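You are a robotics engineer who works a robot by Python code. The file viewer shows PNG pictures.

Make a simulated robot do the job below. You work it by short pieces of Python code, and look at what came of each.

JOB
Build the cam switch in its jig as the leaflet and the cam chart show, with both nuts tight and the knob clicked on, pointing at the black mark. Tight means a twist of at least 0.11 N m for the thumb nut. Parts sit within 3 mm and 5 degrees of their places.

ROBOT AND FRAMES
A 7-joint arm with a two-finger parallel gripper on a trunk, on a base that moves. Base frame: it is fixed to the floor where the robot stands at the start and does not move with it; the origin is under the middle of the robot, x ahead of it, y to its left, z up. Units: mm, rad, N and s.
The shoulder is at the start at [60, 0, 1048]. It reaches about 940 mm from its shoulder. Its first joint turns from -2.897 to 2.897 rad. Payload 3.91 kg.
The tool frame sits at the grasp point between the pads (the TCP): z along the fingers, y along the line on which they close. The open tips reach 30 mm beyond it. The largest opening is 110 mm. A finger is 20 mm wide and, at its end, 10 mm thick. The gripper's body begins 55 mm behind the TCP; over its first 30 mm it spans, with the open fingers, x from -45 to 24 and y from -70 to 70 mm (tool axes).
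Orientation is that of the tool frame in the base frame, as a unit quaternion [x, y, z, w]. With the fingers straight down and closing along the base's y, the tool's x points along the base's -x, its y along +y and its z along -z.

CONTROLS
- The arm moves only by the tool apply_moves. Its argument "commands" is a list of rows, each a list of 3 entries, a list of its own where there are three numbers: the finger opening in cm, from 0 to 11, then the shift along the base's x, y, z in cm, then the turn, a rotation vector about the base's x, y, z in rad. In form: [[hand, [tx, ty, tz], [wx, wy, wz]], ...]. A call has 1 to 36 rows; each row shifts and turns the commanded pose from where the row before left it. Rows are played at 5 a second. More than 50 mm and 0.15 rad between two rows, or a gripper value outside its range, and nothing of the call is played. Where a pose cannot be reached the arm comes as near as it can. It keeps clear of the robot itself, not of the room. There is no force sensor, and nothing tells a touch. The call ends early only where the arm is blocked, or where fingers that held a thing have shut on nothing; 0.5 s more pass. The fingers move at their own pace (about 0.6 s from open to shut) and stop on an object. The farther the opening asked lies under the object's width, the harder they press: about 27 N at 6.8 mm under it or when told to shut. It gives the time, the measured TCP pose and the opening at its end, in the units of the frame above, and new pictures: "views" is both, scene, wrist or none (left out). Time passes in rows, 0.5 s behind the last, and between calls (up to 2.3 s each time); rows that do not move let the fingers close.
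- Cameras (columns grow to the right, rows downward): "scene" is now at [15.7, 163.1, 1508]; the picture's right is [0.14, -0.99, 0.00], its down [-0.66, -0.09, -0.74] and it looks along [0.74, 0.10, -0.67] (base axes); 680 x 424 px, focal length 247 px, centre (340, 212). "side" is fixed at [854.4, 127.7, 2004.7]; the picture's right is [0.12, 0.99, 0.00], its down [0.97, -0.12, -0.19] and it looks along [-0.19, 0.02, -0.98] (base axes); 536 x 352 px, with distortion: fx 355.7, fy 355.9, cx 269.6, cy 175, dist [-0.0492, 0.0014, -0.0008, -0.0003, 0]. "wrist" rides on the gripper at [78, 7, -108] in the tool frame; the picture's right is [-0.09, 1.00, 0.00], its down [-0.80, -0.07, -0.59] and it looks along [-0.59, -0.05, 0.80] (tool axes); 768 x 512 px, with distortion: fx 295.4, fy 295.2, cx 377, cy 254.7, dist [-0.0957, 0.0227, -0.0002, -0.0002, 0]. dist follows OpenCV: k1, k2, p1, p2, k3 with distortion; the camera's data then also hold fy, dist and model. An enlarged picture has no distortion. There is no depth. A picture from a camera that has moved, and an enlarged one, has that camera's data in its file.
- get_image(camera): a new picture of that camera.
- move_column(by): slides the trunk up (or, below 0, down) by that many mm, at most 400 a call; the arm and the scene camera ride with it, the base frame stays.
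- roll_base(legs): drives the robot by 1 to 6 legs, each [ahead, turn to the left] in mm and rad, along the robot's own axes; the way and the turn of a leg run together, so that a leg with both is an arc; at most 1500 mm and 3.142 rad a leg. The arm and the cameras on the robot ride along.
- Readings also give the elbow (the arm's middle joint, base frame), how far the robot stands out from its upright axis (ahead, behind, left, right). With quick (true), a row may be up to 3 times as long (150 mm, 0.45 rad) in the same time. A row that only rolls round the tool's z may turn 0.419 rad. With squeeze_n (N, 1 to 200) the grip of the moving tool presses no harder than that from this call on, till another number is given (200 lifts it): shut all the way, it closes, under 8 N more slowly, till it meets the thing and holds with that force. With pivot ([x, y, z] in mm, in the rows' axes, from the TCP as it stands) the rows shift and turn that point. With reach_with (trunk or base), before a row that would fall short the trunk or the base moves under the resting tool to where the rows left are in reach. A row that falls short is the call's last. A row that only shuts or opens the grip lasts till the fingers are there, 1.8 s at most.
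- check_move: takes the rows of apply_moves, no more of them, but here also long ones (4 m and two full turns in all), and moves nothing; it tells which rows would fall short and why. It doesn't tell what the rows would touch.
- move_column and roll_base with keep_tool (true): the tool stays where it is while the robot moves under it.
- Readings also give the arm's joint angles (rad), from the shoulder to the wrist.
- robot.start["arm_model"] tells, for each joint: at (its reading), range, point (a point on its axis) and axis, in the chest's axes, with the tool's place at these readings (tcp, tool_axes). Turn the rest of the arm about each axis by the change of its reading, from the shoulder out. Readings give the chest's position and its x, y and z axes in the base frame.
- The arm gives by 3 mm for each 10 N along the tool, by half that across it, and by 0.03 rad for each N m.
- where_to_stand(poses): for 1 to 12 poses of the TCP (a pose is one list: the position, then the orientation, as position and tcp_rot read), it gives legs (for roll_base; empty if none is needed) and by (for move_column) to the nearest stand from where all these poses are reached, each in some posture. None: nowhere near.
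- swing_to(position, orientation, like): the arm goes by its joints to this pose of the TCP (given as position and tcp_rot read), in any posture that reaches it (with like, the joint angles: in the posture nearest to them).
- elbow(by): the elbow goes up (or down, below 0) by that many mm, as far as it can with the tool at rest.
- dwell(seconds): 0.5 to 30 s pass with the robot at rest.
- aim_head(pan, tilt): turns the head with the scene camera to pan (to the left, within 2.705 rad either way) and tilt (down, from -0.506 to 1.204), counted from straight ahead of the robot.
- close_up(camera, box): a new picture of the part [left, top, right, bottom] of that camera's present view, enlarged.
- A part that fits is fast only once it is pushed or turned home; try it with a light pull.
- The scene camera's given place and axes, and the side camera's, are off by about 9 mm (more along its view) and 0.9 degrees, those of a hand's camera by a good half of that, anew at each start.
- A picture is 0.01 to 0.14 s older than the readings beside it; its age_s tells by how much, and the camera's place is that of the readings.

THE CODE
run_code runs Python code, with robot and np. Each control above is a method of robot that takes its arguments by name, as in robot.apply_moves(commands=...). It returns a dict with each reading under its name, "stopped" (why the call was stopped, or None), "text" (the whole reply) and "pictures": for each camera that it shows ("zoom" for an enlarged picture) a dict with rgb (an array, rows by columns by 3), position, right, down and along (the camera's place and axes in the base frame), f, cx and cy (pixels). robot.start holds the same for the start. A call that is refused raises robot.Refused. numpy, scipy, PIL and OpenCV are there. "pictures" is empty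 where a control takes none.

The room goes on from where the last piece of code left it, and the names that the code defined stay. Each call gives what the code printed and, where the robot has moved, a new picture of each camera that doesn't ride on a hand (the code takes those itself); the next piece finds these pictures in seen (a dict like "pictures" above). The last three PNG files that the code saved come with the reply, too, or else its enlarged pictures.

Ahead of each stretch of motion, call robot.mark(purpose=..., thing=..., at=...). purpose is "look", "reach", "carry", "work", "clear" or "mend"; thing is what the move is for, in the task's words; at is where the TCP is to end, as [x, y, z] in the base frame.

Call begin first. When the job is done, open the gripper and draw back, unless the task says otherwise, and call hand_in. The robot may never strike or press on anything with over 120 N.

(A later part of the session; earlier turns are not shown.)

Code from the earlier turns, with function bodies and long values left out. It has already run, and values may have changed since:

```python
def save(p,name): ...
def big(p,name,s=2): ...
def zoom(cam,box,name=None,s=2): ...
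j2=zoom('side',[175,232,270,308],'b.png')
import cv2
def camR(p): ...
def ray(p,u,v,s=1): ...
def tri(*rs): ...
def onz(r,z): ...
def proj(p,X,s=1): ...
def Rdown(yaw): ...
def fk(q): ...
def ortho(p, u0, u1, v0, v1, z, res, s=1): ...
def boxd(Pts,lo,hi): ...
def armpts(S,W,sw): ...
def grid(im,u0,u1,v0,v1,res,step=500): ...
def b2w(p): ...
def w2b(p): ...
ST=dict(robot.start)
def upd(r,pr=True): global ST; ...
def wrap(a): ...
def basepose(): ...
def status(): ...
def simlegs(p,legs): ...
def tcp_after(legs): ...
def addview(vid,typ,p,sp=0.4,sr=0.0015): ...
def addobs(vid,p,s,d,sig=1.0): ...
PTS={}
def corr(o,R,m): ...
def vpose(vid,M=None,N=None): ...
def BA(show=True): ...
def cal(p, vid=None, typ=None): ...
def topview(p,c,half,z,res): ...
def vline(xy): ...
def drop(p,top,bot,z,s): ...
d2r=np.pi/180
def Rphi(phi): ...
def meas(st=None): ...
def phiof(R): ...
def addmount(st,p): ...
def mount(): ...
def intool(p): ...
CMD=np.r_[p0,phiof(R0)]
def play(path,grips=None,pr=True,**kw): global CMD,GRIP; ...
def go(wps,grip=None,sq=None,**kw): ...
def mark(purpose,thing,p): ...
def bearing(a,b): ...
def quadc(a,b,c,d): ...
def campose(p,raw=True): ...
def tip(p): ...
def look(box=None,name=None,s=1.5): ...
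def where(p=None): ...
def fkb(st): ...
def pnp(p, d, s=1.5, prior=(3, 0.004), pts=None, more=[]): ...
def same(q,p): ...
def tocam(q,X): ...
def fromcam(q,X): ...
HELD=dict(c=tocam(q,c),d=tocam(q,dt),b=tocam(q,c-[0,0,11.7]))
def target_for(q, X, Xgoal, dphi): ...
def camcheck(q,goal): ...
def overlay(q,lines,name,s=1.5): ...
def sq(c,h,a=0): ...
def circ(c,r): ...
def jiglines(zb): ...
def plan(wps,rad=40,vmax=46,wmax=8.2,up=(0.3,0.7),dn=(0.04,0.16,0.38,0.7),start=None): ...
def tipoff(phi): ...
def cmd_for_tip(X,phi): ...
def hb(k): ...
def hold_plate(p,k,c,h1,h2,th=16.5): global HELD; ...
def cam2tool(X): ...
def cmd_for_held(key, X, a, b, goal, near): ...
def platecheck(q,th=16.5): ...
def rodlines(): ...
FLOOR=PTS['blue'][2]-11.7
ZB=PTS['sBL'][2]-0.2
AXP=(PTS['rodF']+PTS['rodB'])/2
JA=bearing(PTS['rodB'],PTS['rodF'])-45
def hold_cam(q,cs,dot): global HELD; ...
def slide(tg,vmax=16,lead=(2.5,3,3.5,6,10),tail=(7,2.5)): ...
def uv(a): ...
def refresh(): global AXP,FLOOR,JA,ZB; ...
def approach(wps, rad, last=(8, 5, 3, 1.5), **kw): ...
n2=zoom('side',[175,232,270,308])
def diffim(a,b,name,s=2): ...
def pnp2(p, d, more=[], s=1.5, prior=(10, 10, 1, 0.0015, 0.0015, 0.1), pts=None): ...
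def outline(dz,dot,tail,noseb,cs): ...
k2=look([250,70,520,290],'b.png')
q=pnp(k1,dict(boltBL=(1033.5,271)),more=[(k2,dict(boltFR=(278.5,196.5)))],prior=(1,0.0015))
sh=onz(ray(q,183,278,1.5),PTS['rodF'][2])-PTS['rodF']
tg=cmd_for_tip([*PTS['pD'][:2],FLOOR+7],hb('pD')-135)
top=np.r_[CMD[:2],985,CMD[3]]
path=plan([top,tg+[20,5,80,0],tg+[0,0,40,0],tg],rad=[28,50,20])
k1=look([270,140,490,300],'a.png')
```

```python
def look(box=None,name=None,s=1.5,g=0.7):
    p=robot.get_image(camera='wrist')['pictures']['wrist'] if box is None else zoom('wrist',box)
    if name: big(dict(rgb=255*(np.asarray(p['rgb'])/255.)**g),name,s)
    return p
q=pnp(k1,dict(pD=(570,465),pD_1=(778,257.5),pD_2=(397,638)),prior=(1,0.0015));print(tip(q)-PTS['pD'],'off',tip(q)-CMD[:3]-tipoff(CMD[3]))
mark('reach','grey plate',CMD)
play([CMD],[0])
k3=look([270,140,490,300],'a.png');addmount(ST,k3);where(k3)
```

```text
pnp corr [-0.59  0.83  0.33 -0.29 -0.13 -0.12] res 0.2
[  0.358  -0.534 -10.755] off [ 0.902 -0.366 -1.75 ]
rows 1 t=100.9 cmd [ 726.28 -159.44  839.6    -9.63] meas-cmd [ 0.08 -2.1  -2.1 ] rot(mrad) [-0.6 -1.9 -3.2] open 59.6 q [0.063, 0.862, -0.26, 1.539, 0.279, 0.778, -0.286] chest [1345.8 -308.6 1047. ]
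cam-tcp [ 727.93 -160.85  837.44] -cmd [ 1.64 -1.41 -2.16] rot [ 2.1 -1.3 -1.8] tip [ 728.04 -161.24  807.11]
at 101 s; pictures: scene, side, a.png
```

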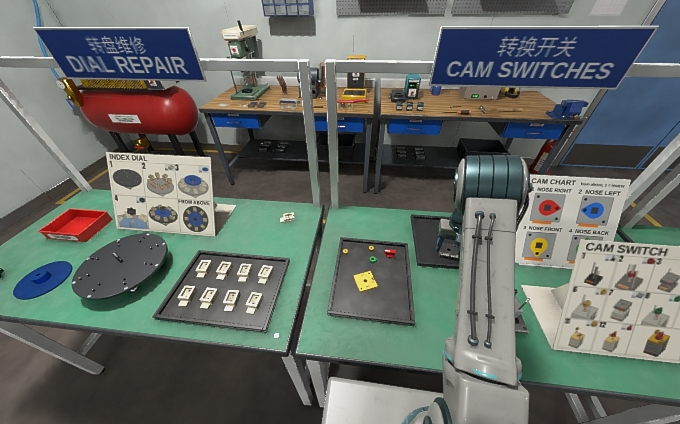

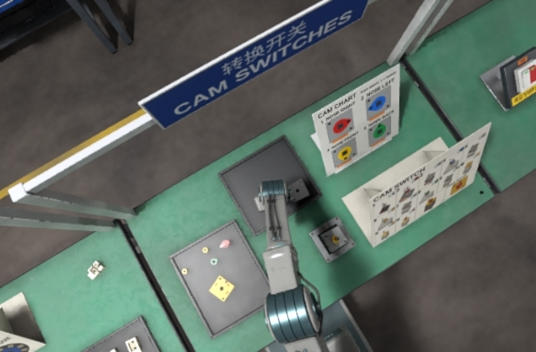

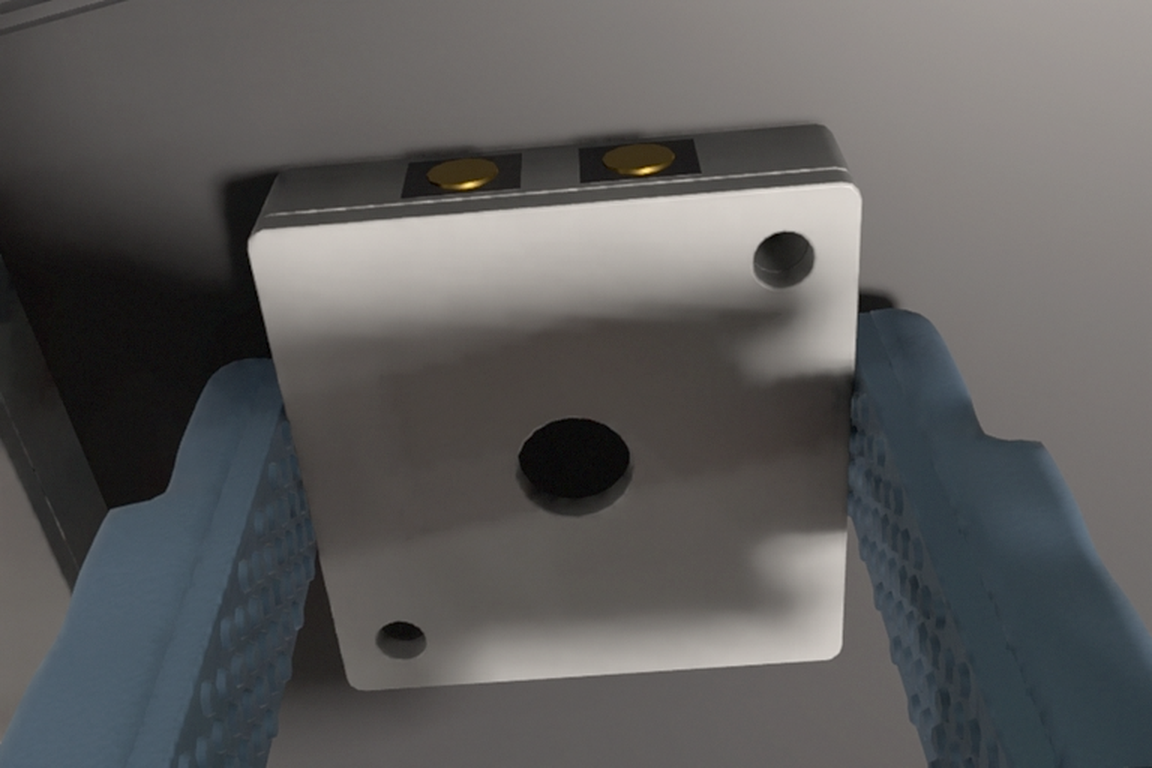

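```python
def hold_plate(p,k,c,h1,h2,th=16.5):
    global HELD
    q=pnp2(p,{k:c,k+'_1':h1,k+'_2':h2})
    HELD=dict(c=tocam(q,PTS[k]),h1=tocam(q,PTS[k+'_1']),h2=tocam(q,PTS[k+'_2']),b=tocam(q,PTS[k]-[0,0,th]))
    print('tip-part',(tip(q)-PTS[k]).round(2),'in tool',cam2tool(HELD['b']));return q
q=hold_plate(k3,'pD',(574.7,468),(784,260.5),(401.5,640))
OFF=np.array([-0.2,0.1,-0.8]);SH=np.array([-0.1,-0.4,0])
tg=cmd_for_held('b',AXP+SH+[0,0,3.5],'h1','h2',45+JA,-90)+[0,0,0,0.1];print(tg)
mark('carry','grey plate',tg)
play(approach([CMD+[0,0,75,0],tg+[-80,-35,34,10],tg+[0,0,36,0],tg],rad=[45,30,22],last=(7,5,3,1.5)))
k1=look([270,140,490,300],'a.png');addmount(ST,k1);where(k1)
k2=look([280,75,490,215],'b.png')
```

```text
pnp2 corr [-0.48  1.59  0.16  0.04  0.05  1.91] res 0.1
tip-part [  0.67  -0.04 -11.  ] in tool [-0.523  0.521 35.819]
[934.053 -57.534 954.403 -89.969]
rows 19 t=104.9 cmd [934.05 -57.53 954.4  -89.97] meas-cmd [ 2.04 -0.31 -2.2 ] rot(mrad) [ 4.4  0.5 -1.5] open 59.6 q [-0.002, 0.44, -0.723, 2.054, 0.407, 0.789, 0.586] chest [1345.8 -308.6 1047.4]
cam-tcp [934.48 -58.87 952.68] -cmd [ 0.43 -1.34 -1.73] rot [ 2.6 -0.4 -0.4] tip [934.   -58.98 922.37]
at 105 s; pictures: scene, side, a.png, b.png
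```

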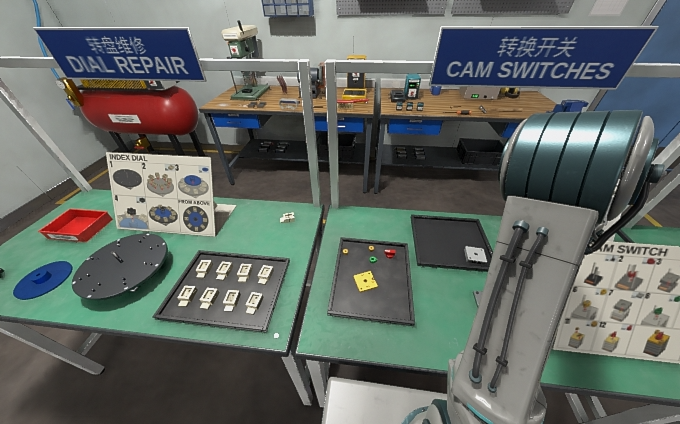

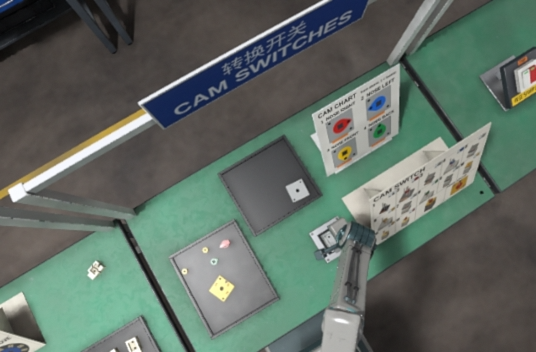

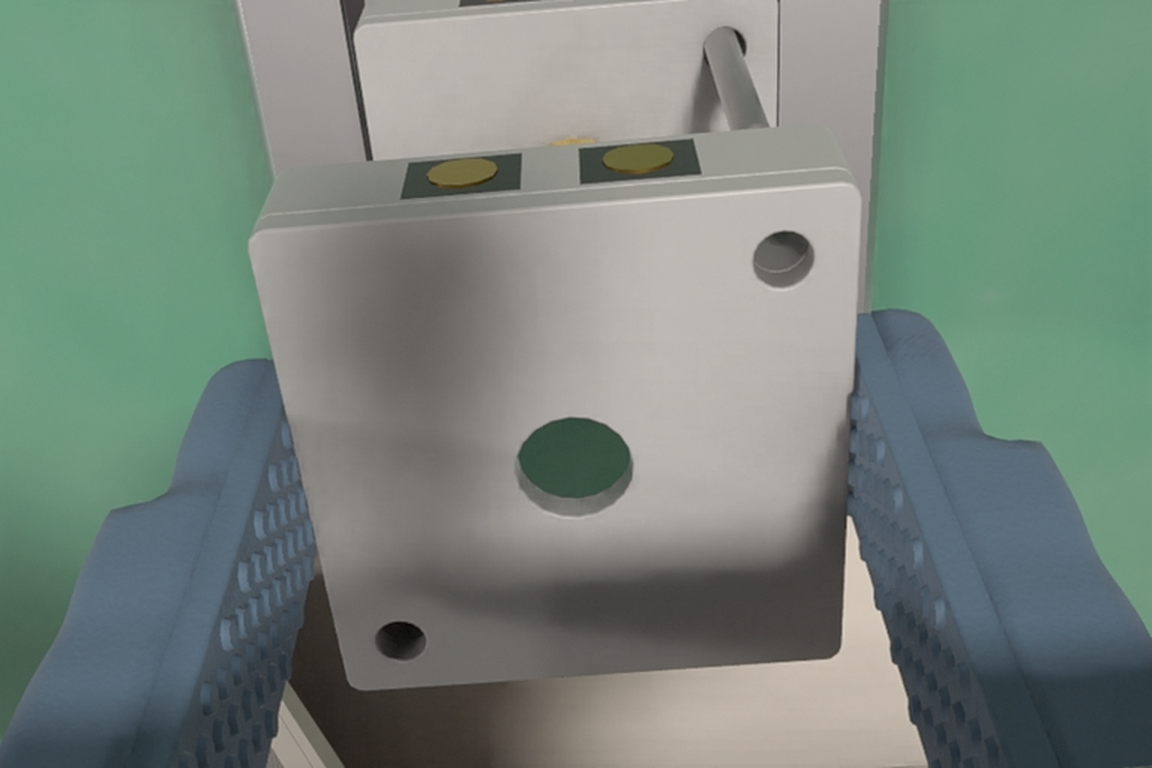

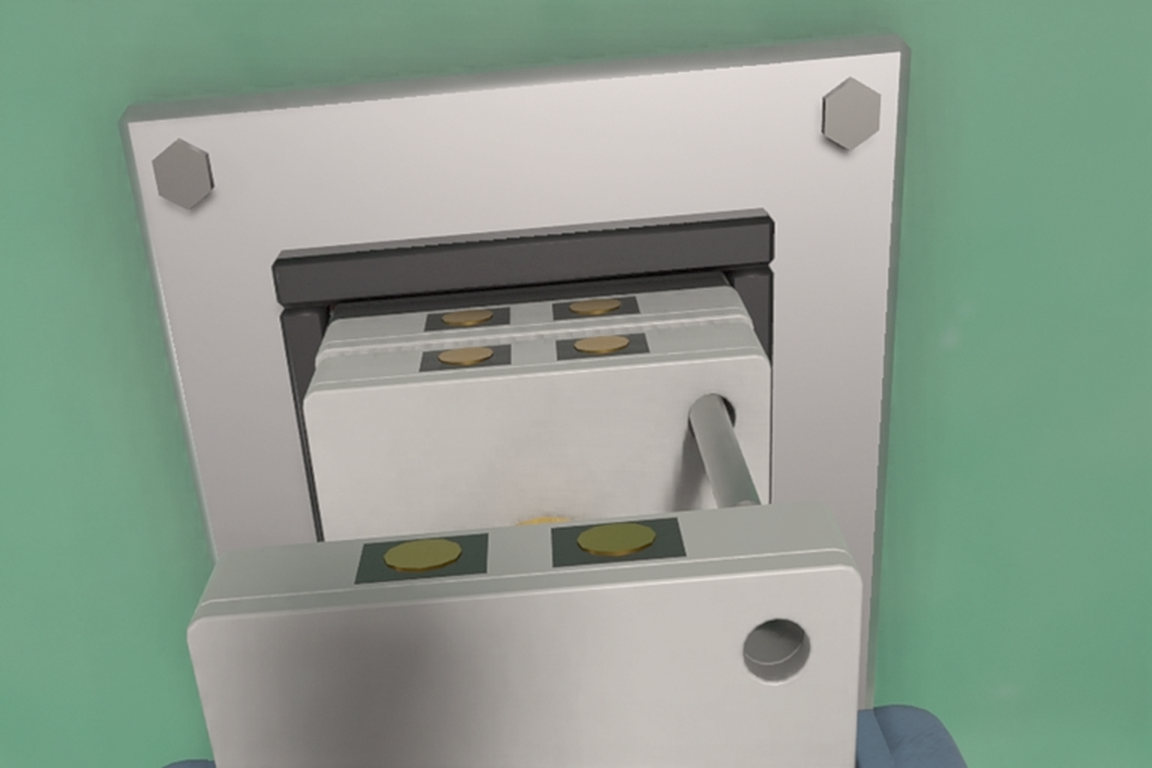

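```python
q=pnp(k2,dict(boltFL=(181,175),boltBL=(852,114)),prior=(1,0.0015));e,ea=platecheck(q)
sh=onz(ray(q,746,523,1.5),PTS['thrB'][2])-PTS['thrB']
print('off',tip(q)-CMD[:3]-tipoff(CMD[3]),'shift',sh)
overlay(q,jiglines(ZB+33)+rodlines()+[(circ(fromcam(q,HELD['h1']),3),(255,255,0)),(circ(fromcam(q,HELD['h1'])-[0,0,16.5],3),(255,255,0))],'a.png')
```

```text
pnp corr [ 0.14  0.57  1.01 -0.56  0.02  0.15] res 0.3
holeB-rod [ 0.52 -0.6   2.12] holeF-rod [ 0.37 -0.64  2.2 ] angle err 0.07 tilt [-1.9  4. ] tip-cmd [ -0.11  -0.3  -32.47]
off [ 0.382 -0.123 -2.162] shift [-0.747 -0.07   0.   ]
at 105 s; pictures: a.png
```

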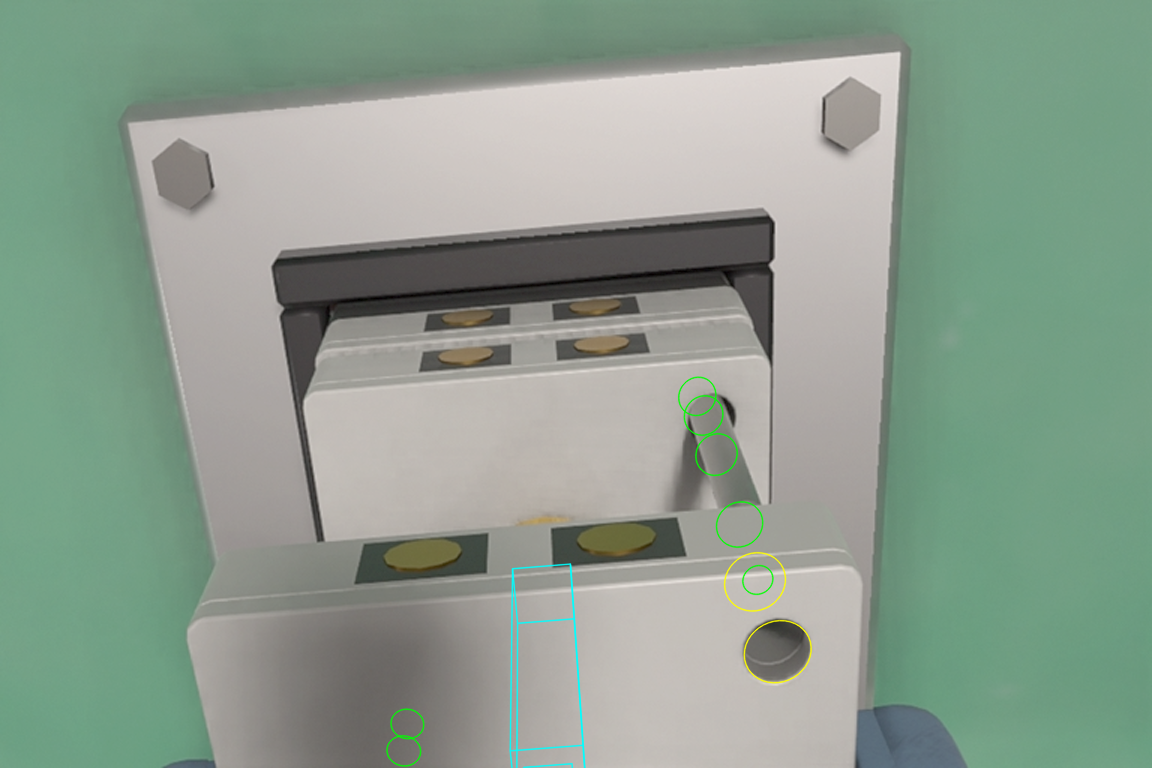

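```python
def gray(p): return cv2.cvtColor(np.asarray(p['rgb']).astype(np.uint8),cv2.COLOR_RGB2GRAY).astype(np.float32)
def track(a,b,uv,half=30,rng=20,s=1.5):
    x,y=int(uv[0]/s),int(uv[1]/s);A=gray(a)[y-half:y+half,x-half:x+half];Bb=gray(b)[y-half-rng:y+half+rng,x-half-rng:x+half+rng]
    m=cv2.matchTemplate(Bb,A,cv2.TM_CCOEFF_NORMED);j,i=np.unravel_index(m.argmax(),m.shape)
    dx=dy=0
    if 0<i<2*rng and 0<j<2*rng:
        dx=0.5*(m[j,i-1]-m[j,i+1])/(m[j,i-1]-2*m[j,i]+m[j,i+1]);dy=0.5*(m[j-1,i]-m[j+1,i])/(m[j-1,i]-2*m[j,i]+m[j+1,i])
    return np.array([i+dx-rng,j+dy-rng])*s,float(m.max())
def thread_and_seat(d,zend,ref,box,uv,thing):
    tg=np.r_[CMD[:2]+d,zend,CMD[3]];mark('carry',thing,tg)
    c=CMD.copy();play([c+[d[0],d[1],-z,0] for z in(0.8,2.8,5.5,9,12)])
    p=look(box);sft,sc=track(ref,p,uv);dz=campose(p)[0][2]-CMD[2];print('slip',sft,sc,'dz',dz)
    if np.linalg.norm(sft)<4 and dz<2:
        slide(tg,lead=(5,10) if CMD[2]-zend>28 else (4,),tail=(6,3,1) if CMD[2]-zend>28 else (3,1));return True
    print('not on');return False
zend=cmd_for_held('b',np.r_[AXP[:2],ZB+33+0.3],'h1','h2',45+JA,-90)[2]
thread_and_seat([-0.85,0.35],zend,k1,[270,140,490,300],(640,165),'grey plate')
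k1=look([270,140,490,300],'a.png');addmount(ST,k1);where(k1)
```

```text
rows 5 t=106.2 cmd [933.2  -57.18 942.4  -89.97] meas-cmd [ 0.91 -0.42 -1.6 ] rot(mrad) [ 2.8 -0.6 -1.5] open 59.6 q [0.014, 0.463, -0.703, 2.061, 0.429, 0.763, 0.567] chest [1345.7 -308.6 1047.4]
slip [0.059 0.014] 0.9974799752235413 dz -1.4381722482004307
rows 7 t=107.8 cmd [933.2  -57.18 894.97 -89.97] meas-cmd [ 2.89 -1.64  0.43] rot(mrad) [0.  0.  0.2] open 59.6 q [0.082, 0.548, -0.625, 2.087, 0.518, 0.663, 0.494] chest [1345.8 -308.9 1047.9]
cam-tcp [935.32 -57.99 897.02] -cmd [ 2.12 -0.81  2.04] rot [ 1.1 -0.6 -0.3] tip [934.82 -58.11 866.76]
at 108 s; pictures: scene, side, a.png
```

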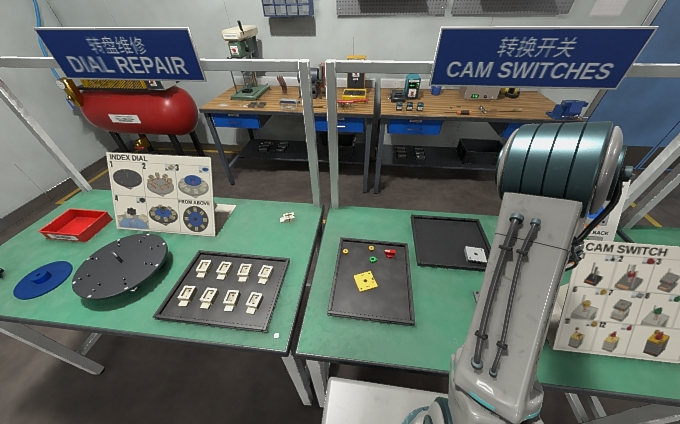

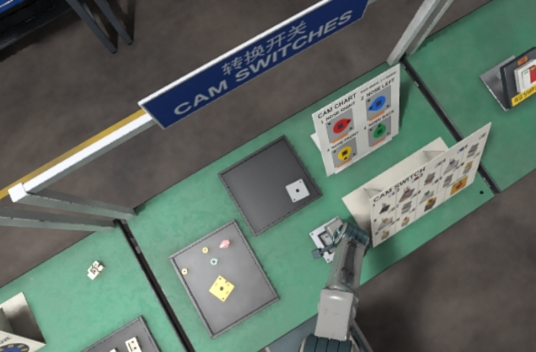

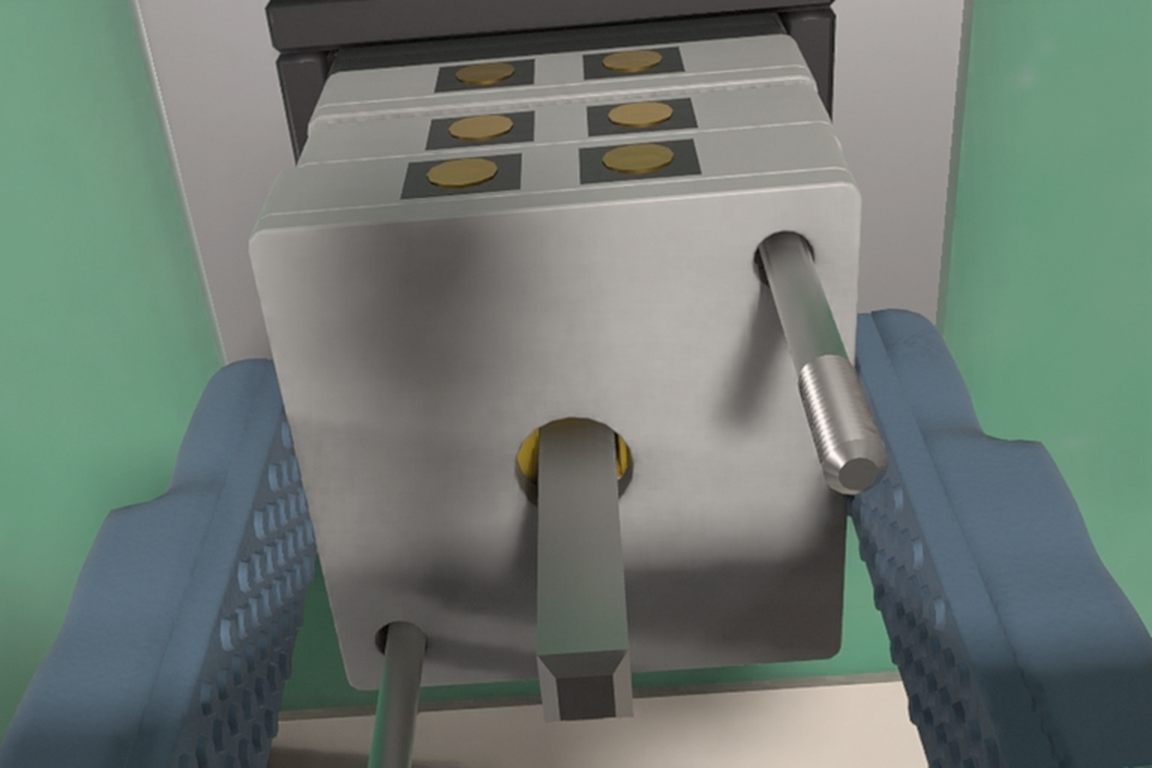

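```python
k2=look([230,100,540,340])
N2=cal(n2,'D');J2=cal(j2,'D')
old=dict(green=(466,274),nut1=(388,170),nut2=(200,368),face=(537.5,520),face_1=(523,428.5),face_2=(552,612),kn2=(563,115))
A_=[];B_=[]
for k,x in old.items():
    d,sc=track(j2,n2,x,half=14,rng=10,s=2);a=onz(ray(J2,*x,2),PTS[k][2]);b=onz(ray(N2,*(x+d),2),PTS[k][2]);A_.append(a[:2]);B_.append(b[:2]);print(k,(b-a).round(2),round(sc,3))
A_=np.array(A_);B_=np.array(B_);ca,cb=A_.mean(0),B_.mean(0);H=(A_-ca).T@(B_-cb);an=np.arctan2(H[0,1]-H[1,0],H[0,0]+H[1,1]);R2=np.array([[np.cos(an),-np.sin(an)],[np.sin(an),np.cos(an)]])
print(an/d2r,np.abs((A_-ca)@R2.T+cb-B_).max())
PN={k:np.r_[(PTS[k][:2]-ca)@R2.T+cb,PTS[k][2]] for k in('green','green_d','nut1','nut2','face','face_1','face_2','kn1','kn2','kn3','kn4')}
mark('clear','grey plate',CMD)
play([CMD+[0,0,-0.5,0]],[70])
look([270,140,490,300],'c.png',1.0)
OFF=np.array([0.6,0.0,-1.0])
tg=cmd_for_tip([*PN['green'][:2],FLOOR+3.8],bearing(PN['green'],PN['green_d'])-180);print(tg)
mark('reach','green cam',tg)
top=np.r_[CMD[:2],985,CMD[3]]
path=approach([top,tg+[5,20,85,0],tg+[0,0,45,0],tg],rad=[28,50,20],last=(7,3,1))
play(path,[70 if (x[2]<965 and x[1]>-90) else 32 for x in path])
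k1=look([310,170,450,280],'a.png');addmount(ST,k1);where(k1)
k2=look([130,30,560,310],'b.png')
```

```text
green [-2.29 -1.64  0.  ] 0.967
nut1 [-2.91 -1.54  0.  ] 0.981
nut2 [-3.66 -1.69  0.  ] 0.972
face [-2.15 -1.9   0.  ] 0.993
face_1 [-1.93 -1.65  0.  ] 0.985
face_2 [-2.21 -2.13  0.  ] 0.996
kn2 [-2.37 -1.18  0.  ] 0.989
-0.29413275244616977 0.7360383775818491
rows 1 t=108.4 cmd [933.2  -57.18 894.47 -89.97] meas-cmd [ 2.15 -0.1  -1.27] rot(mrad) [ 0.   0.  -1.5] open 69.4 q [0.087, 0.553, -0.62, 2.087, 0.524, 0.656, 0.489] chest [1345.8 -308.8 1047.7]
[ 791.344 -427.961  836.733  -89.018]
rows 17 t=112.1 cmd [ 791.34 -427.96  836.73  -89.02] meas-cmd [-0.18 -0.8  -2.53] rot(mrad) [  3.9  -2.2 -10.9] open 31.7 q [-0.621, 0.787, -0.482, 1.815, 0.548, 0.679, 1.368] chest [1345.6 -309.  1048.3]
cam-tcp [ 791.78 -428.27  834.34] -cmd [ 0.44 -0.31 -2.39] rot [  3.8  -4.5 -10.6] tip [ 791.43 -428.3   804.09]
at 112 s; pictures: scene, side, c.png, a.png, b.png
```

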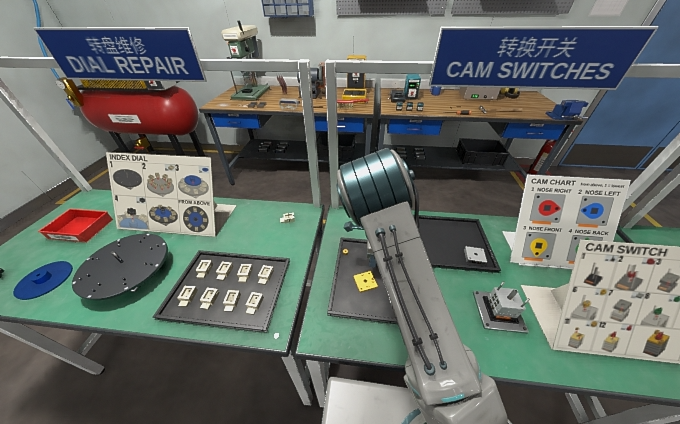

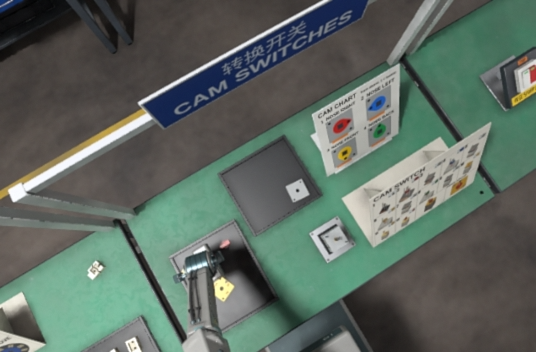

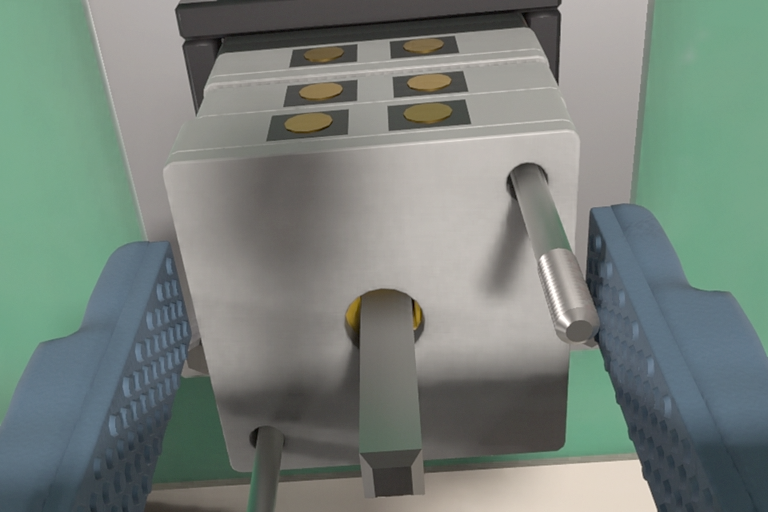

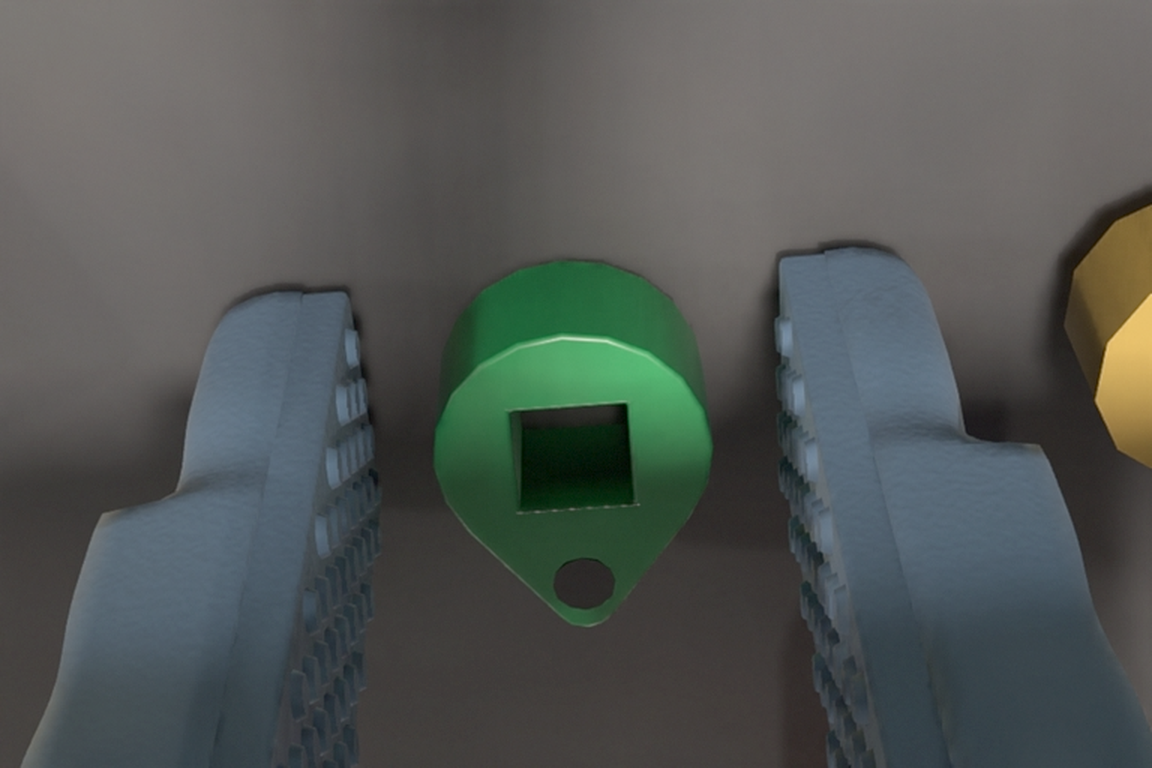

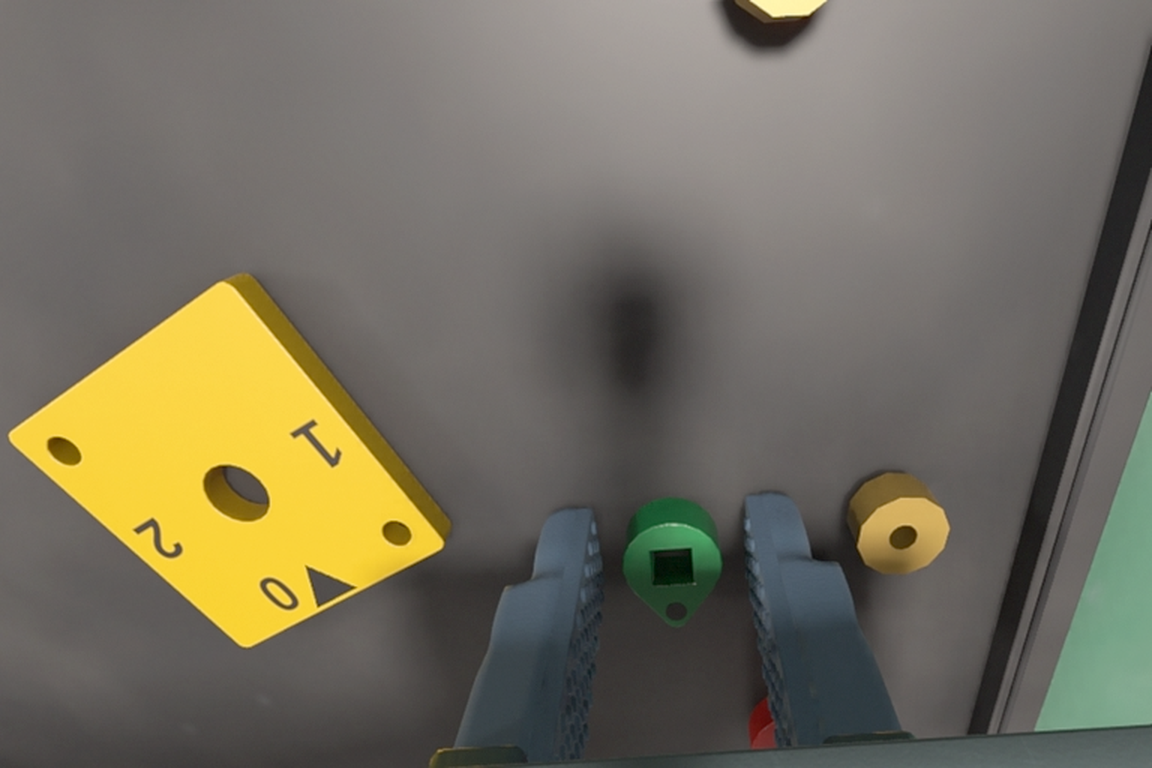

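```python
tr=dict(face=(236.5,493),face_1=(397,533.5),face_2=(64,451),nut1=(902.5,537))
q=pnp(k2,tr,pts=PN,more=[(k1,dict(green=quadc((509,411),(628,402),(637,505),(519,514)),green_d=(584,583.5)))],prior=(1,0.0015))
h=tip(q)[2]-FLOOR;print('tip over floor',h,tip(q)-PN['green'],'off',tip(q)-CMD[:3]-tipoff(CMD[3]))
mark('reach','green cam',CMD)
if h>2.2: play([CMD],[0])
else: play([CMD+[0,0,1,0]]*2,[32,0])
k3=look([310,170,450,280],'a.png');addmount(ST,k3);where(k3)
k4=look([130,30,560,310])
tr2={k:np.array(x)+track(k2,k4,x,half=20,rng=12)[0] for k,x in tr.items()};print(tr2)
```

```text
pnp corr [ 0.1  -0.56  0.55  0.21 -0.49  1.74] res 1.2
tip over floor 1.620368140486562 [ -0.067  -0.323 -10.118] off [ 0.512 -0.339 -3.184]
rows 2 t=113.2 cmd [ 791.34 -427.96  837.73  -89.02] meas-cmd [-0.34 -1.38 -1.63] rot(mrad) [ 5.  -3.9 -3.6] open 19.7 q [-0.621, 0.785, -0.482, 1.815, 0.545, 0.679, 1.361] chest [1345.7 -308.9 1048.3]
cam-tcp [ 792.17 -426.96  835.09] -cmd [ 0.83  1.   -2.65] rot [ 2.8 -3.8 -1.7] tip [ 791.83 -426.95  804.8 ]
{'face': array([237.929, 488.005]), 'face_1': array([397.37 , 529.405]), 'face_2': array([ 65.495, 444.655]), 'nut1': array([900.35 , 536.685])}
at 113 s; pictures: scene, side, a.png
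```

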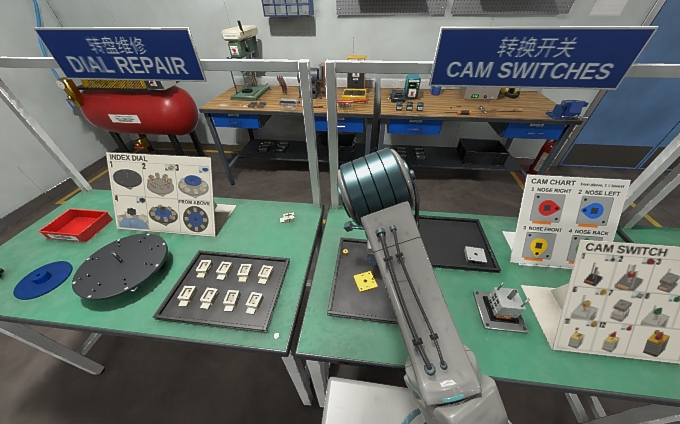

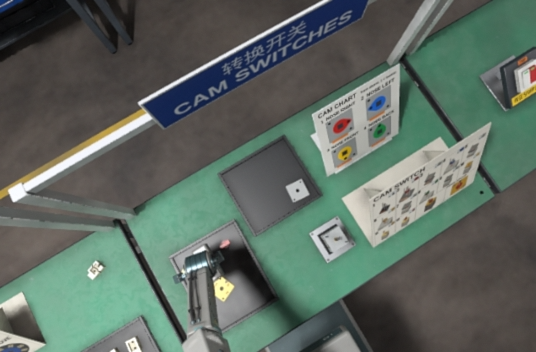

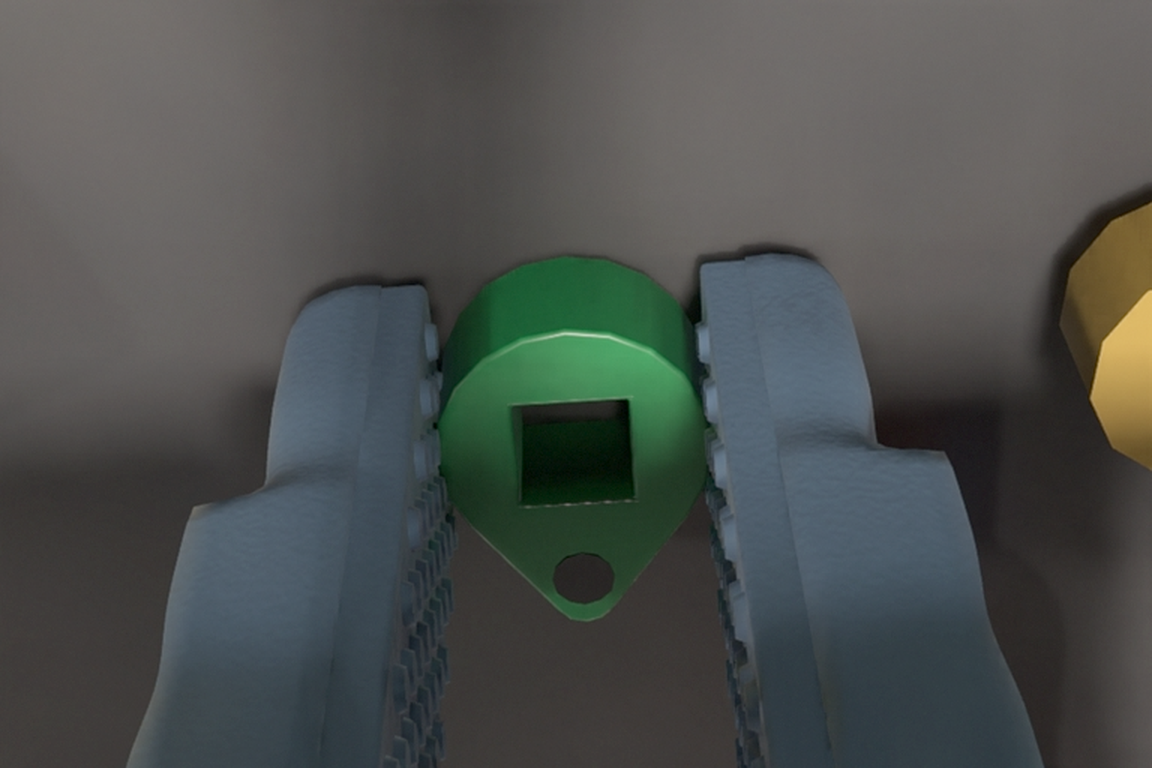

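```python
q=pnp(k4,tr2,pts=PN,prior=(1,0.0015))
hold_cam(same(q,k3),[(512,406),(630,398),(636,500),(521,507)],(583,578.3))
OFF=np.array([-0.3,0.8,-1.6]);SH=np.array([-0.3,-0.2,0])
tg=cmd_for_held('b',np.r_[AXP[:2],PTS['shaft'][2]+4]+SH,'c','d',180+JA,0)+[0,0,0,0.15];print(tg)
mark('carry','green cam',tg)
play(approach([CMD+[0,0,70,0],tg+[-15,-70,42,-8],tg+[0,0,42,0],tg],rad=[35,30,25],wmax=8.5))
k1=look([310,170,450,280],'a.png');addmount(ST,k1);where(k1)
k2=look([250,70,520,290],'b.png',g=1)
```

```text
pnp corr [ 0.44 -1.58 -0.41  0.67 -0.5   1.82] res 1.2
c [ 791.242 -428.011  813.377] nose 89.64044272903868 sides [8.963 8.718 9.012 8.791] dot 11.527048501069519 tip-part [ 0.093 -0.519 -9.222]
[933.868 -56.951 951.251   1.215]
rows 20 t=117.6 cmd [933.87 -56.95 951.25   1.22] meas-cmd [-0.72 -1.09 -2.25] rot(mrad) [ 2.4  1.6 -7.7] open 19.7 q [0.243, 0.389, -0.421, 2.054, 0.229, 0.742, -0.84] chest [1345.5 -308.7 1048. ]
cam-tcp [934.82 -57.24 947.79] -cmd [ 0.95 -0.29 -3.46] rot [ 1.5  0.1 -5.7] tip [934.95 -57.63 917.47]
at 118 s; pictures: scene, side, a.png, b.png
```

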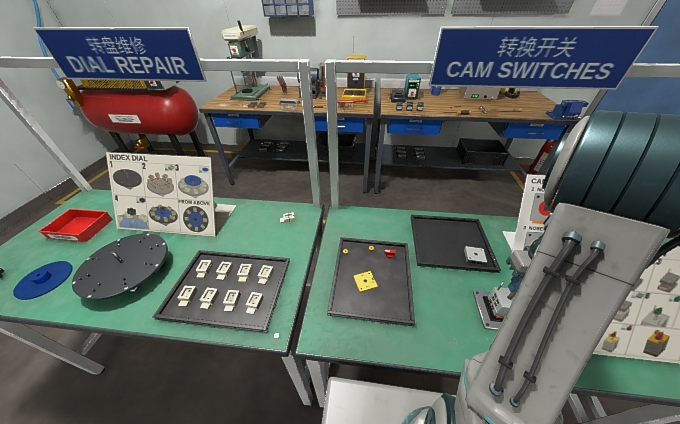

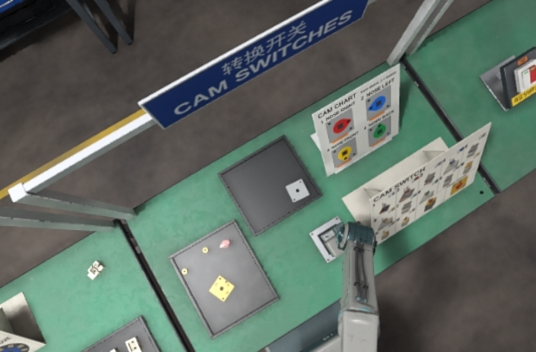

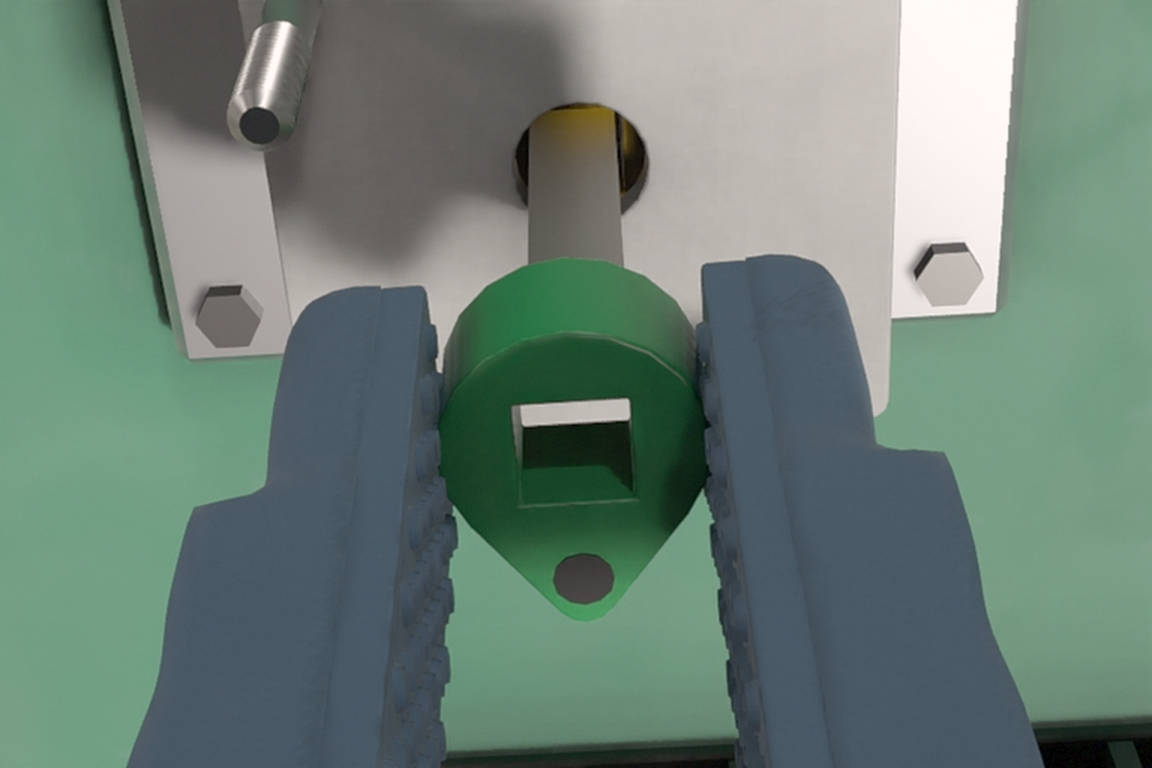

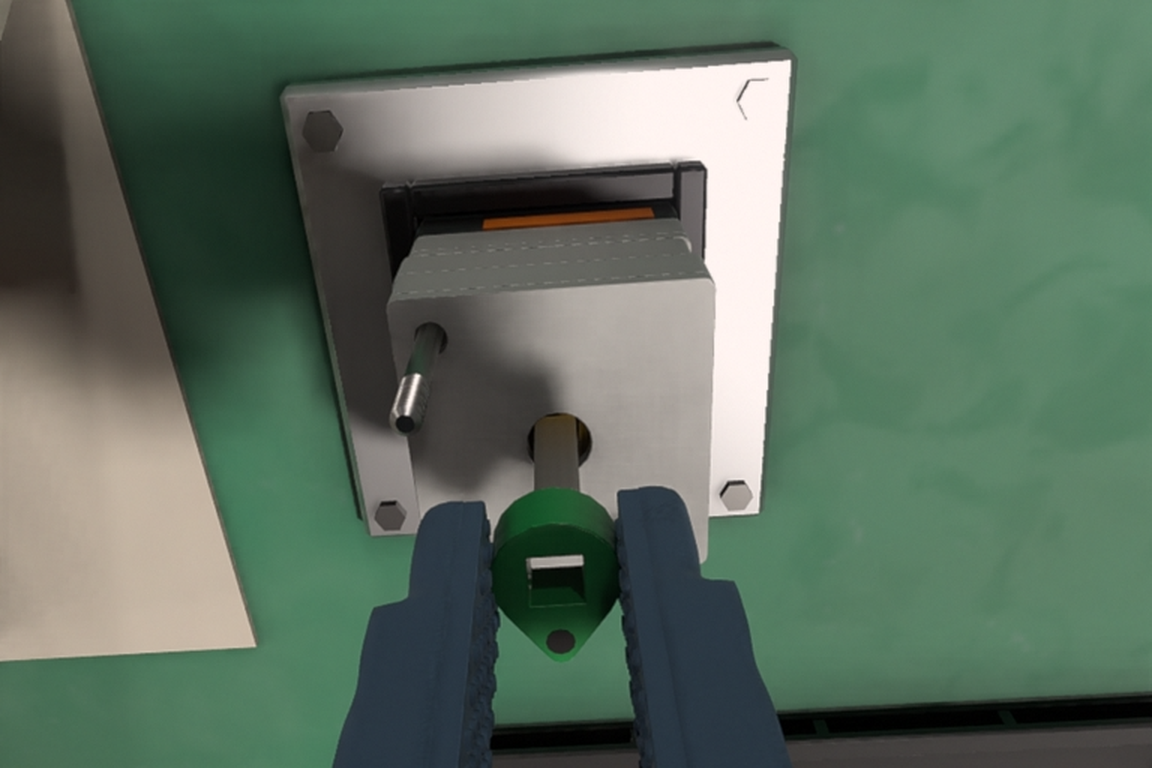

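```python
q=pnp(k1,dict(boltBL=(951,278.5),boltBR=(228,321)),more=[(k2,dict(boltFR=(322,131.5)))],prior=(1,0.0015))
e=camcheck(q,180);sh=onz(ray(q,259.5,126,1.5),PTS['rodF'][2])-PTS['rodF'];off=tip(q)-CMD[:3]-tipoff(CMD[3]);print('base shift',sh,'off',off)
err=(e-sh)[:2];print(err)
if np.linalg.norm(err)<1.5:
    OFF=np.array([0,0,-1.2])
    zend=cmd_for_held('b',np.r_[AXP[:2],ZB+49.5+0.8],'c','d',180+JA,0)[2]
    thread_and_seat(-0.7*err,zend,k1,[310,170,450,280],(583,578),'green cam')
    k1=look([310,170,450,280],'a.png');addmount(ST,k1);where(k1)
```

```text
pnp corr [-1.2   1.15  0.33 -0.54 -0.4  -0.57] res 1.0
bottom-shaft [-0.1   0.22  2.55] top-shaft [-0.12  0.23 14.25] rodmid-shaft [0.01 0.08 1.39] angle err -0.16 tip-cmd [ -0.04   0.68 -33.33]
base shift [-0.642 -0.455  0.   ] off [-0.166  1.109 -3.011]
[0.538 0.671]
rows 5 t=118.9 cmd [933.49 -57.42 939.25   1.22] meas-cmd [ 1.44 -0.33 -2.05] rot(mrad) [ 2.4  1.6 -7.7] open 19.7 q [0.253, 0.412, -0.408, 2.063, 0.243, 0.712, -0.852] chest [1345.5 -308.7 1048. ]
slip [0.019 0.03 ] 0.9984889030456543 dz -3.782850003488761
rows 6 t=120.2 cmd [933.49 -57.42 909.37   1.22] meas-cmd [ 0.92 -0.75  0.53] rot(mrad) [ 4.7  3.1 -5.7] open 19.7 q [0.279, 0.463, -0.379, 2.08, 0.279, 0.642, -0.881] chest [1345.9 -309.  1048.2]
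cam-tcp [934.78 -57.81 909.25] -cmd [ 1.29 -0.39 -0.11] rot [ 4.2  4.3 -4.3] tip [934.79 -58.1  878.92]
at 120 s; pictures: scene, side, a.png
```

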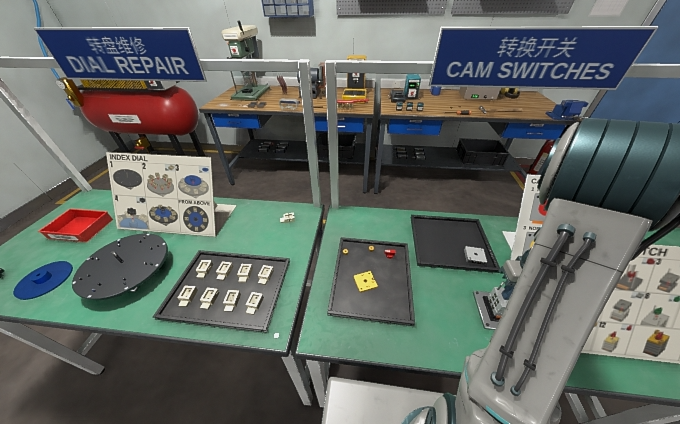

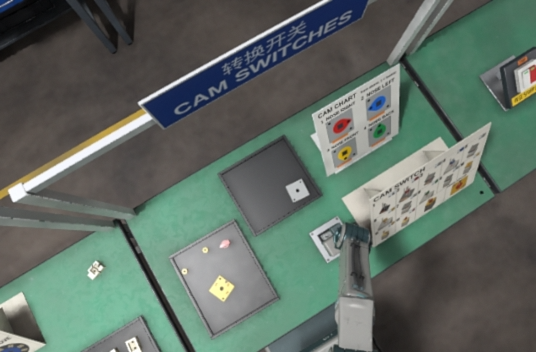

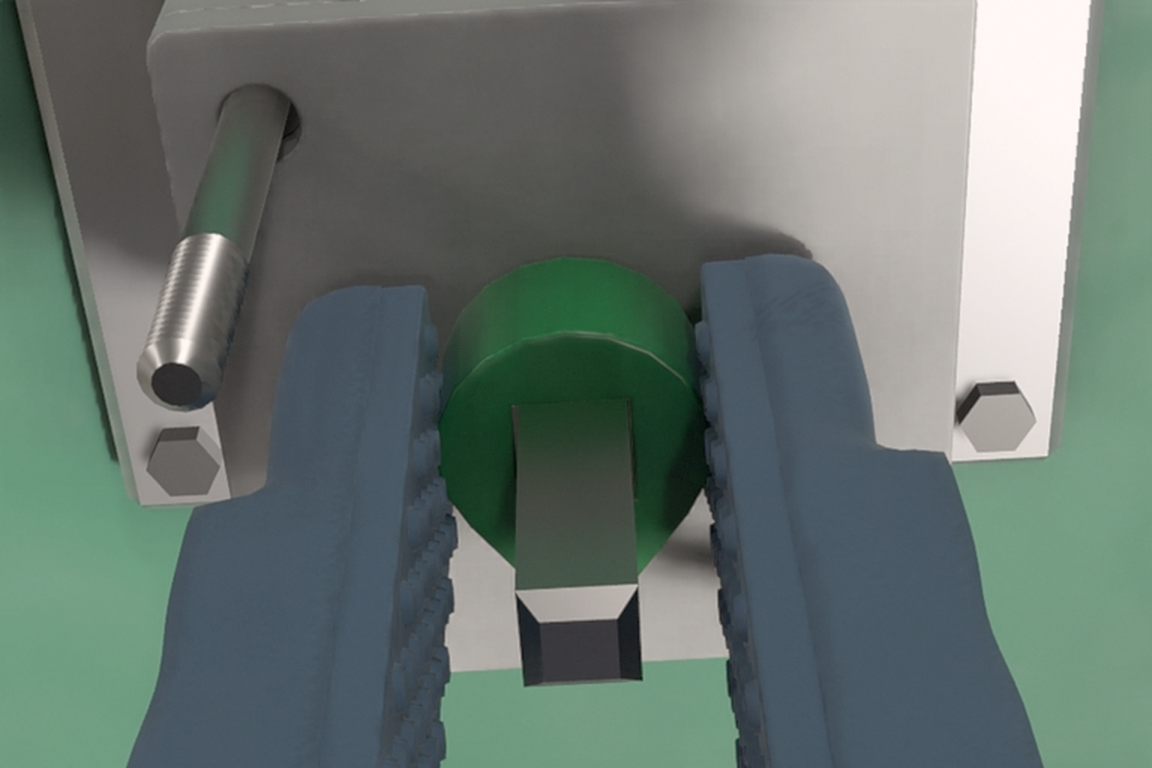

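```python
mark('clear','green cam',CMD)
play([CMD+[0,0,-0.5,0]],[29])
look([310,170,450,280],'c.png',1.0)
OFF=np.array([0.8,-0.2,-1.6])
tg=cmd_for_tip([*PTS['pC'][:2],FLOOR+6.5],hb('pC')-135+0.15);print(tg)
mark('reach','grey plate',tg)
top=np.r_[CMD[:2],985,CMD[3]]
path=plan([top,tg+[20,0,80,0],tg+[0,0,40,0],tg],rad=[28,50,20])
play(path,[29 if (x[2]<955 and x[0]>900) else 71 for x in path])
k1=look([270,140,490,300],'a.png');addmount(ST,k1);where(k1)
zoom('side',[300,215,365,265],'b.png',1.5);
```

```text
rows 1 t=120.9 cmd [933.49 -57.42 908.87   1.22] meas-cmd [ 1.69 -1.22  0.03] rot(mrad) [ 2.8  3.5 -5.7] open 28.6 q [0.283, 0.463, -0.375, 2.084, 0.281, 0.639, -0.887] chest [1345.9 -308.9 1048. ]
[734.958 -69.719 840.113  -5.47 ]
rows 11 t=123.6 cmd [734.96 -69.72 840.11  -5.47] meas-cmd [ 1.93 -1.66 -2.71] rot(mrad) [-1.9  0.5 -3.2] open 70.4 q [0.178, 0.913, -0.328, 1.452, 0.356, 0.834, -0.548] chest [1345.6 -308.7 1047.9]
cam-tcp [737.04 -70.63 838.31] -cmd [ 2.08 -0.91 -1.8 ] rot [-1.4  3.3 -4.4] tip [737.03 -71.08 808.  ]
at 124 s; pictures: scene, side, c.png, a.png, b.png
```

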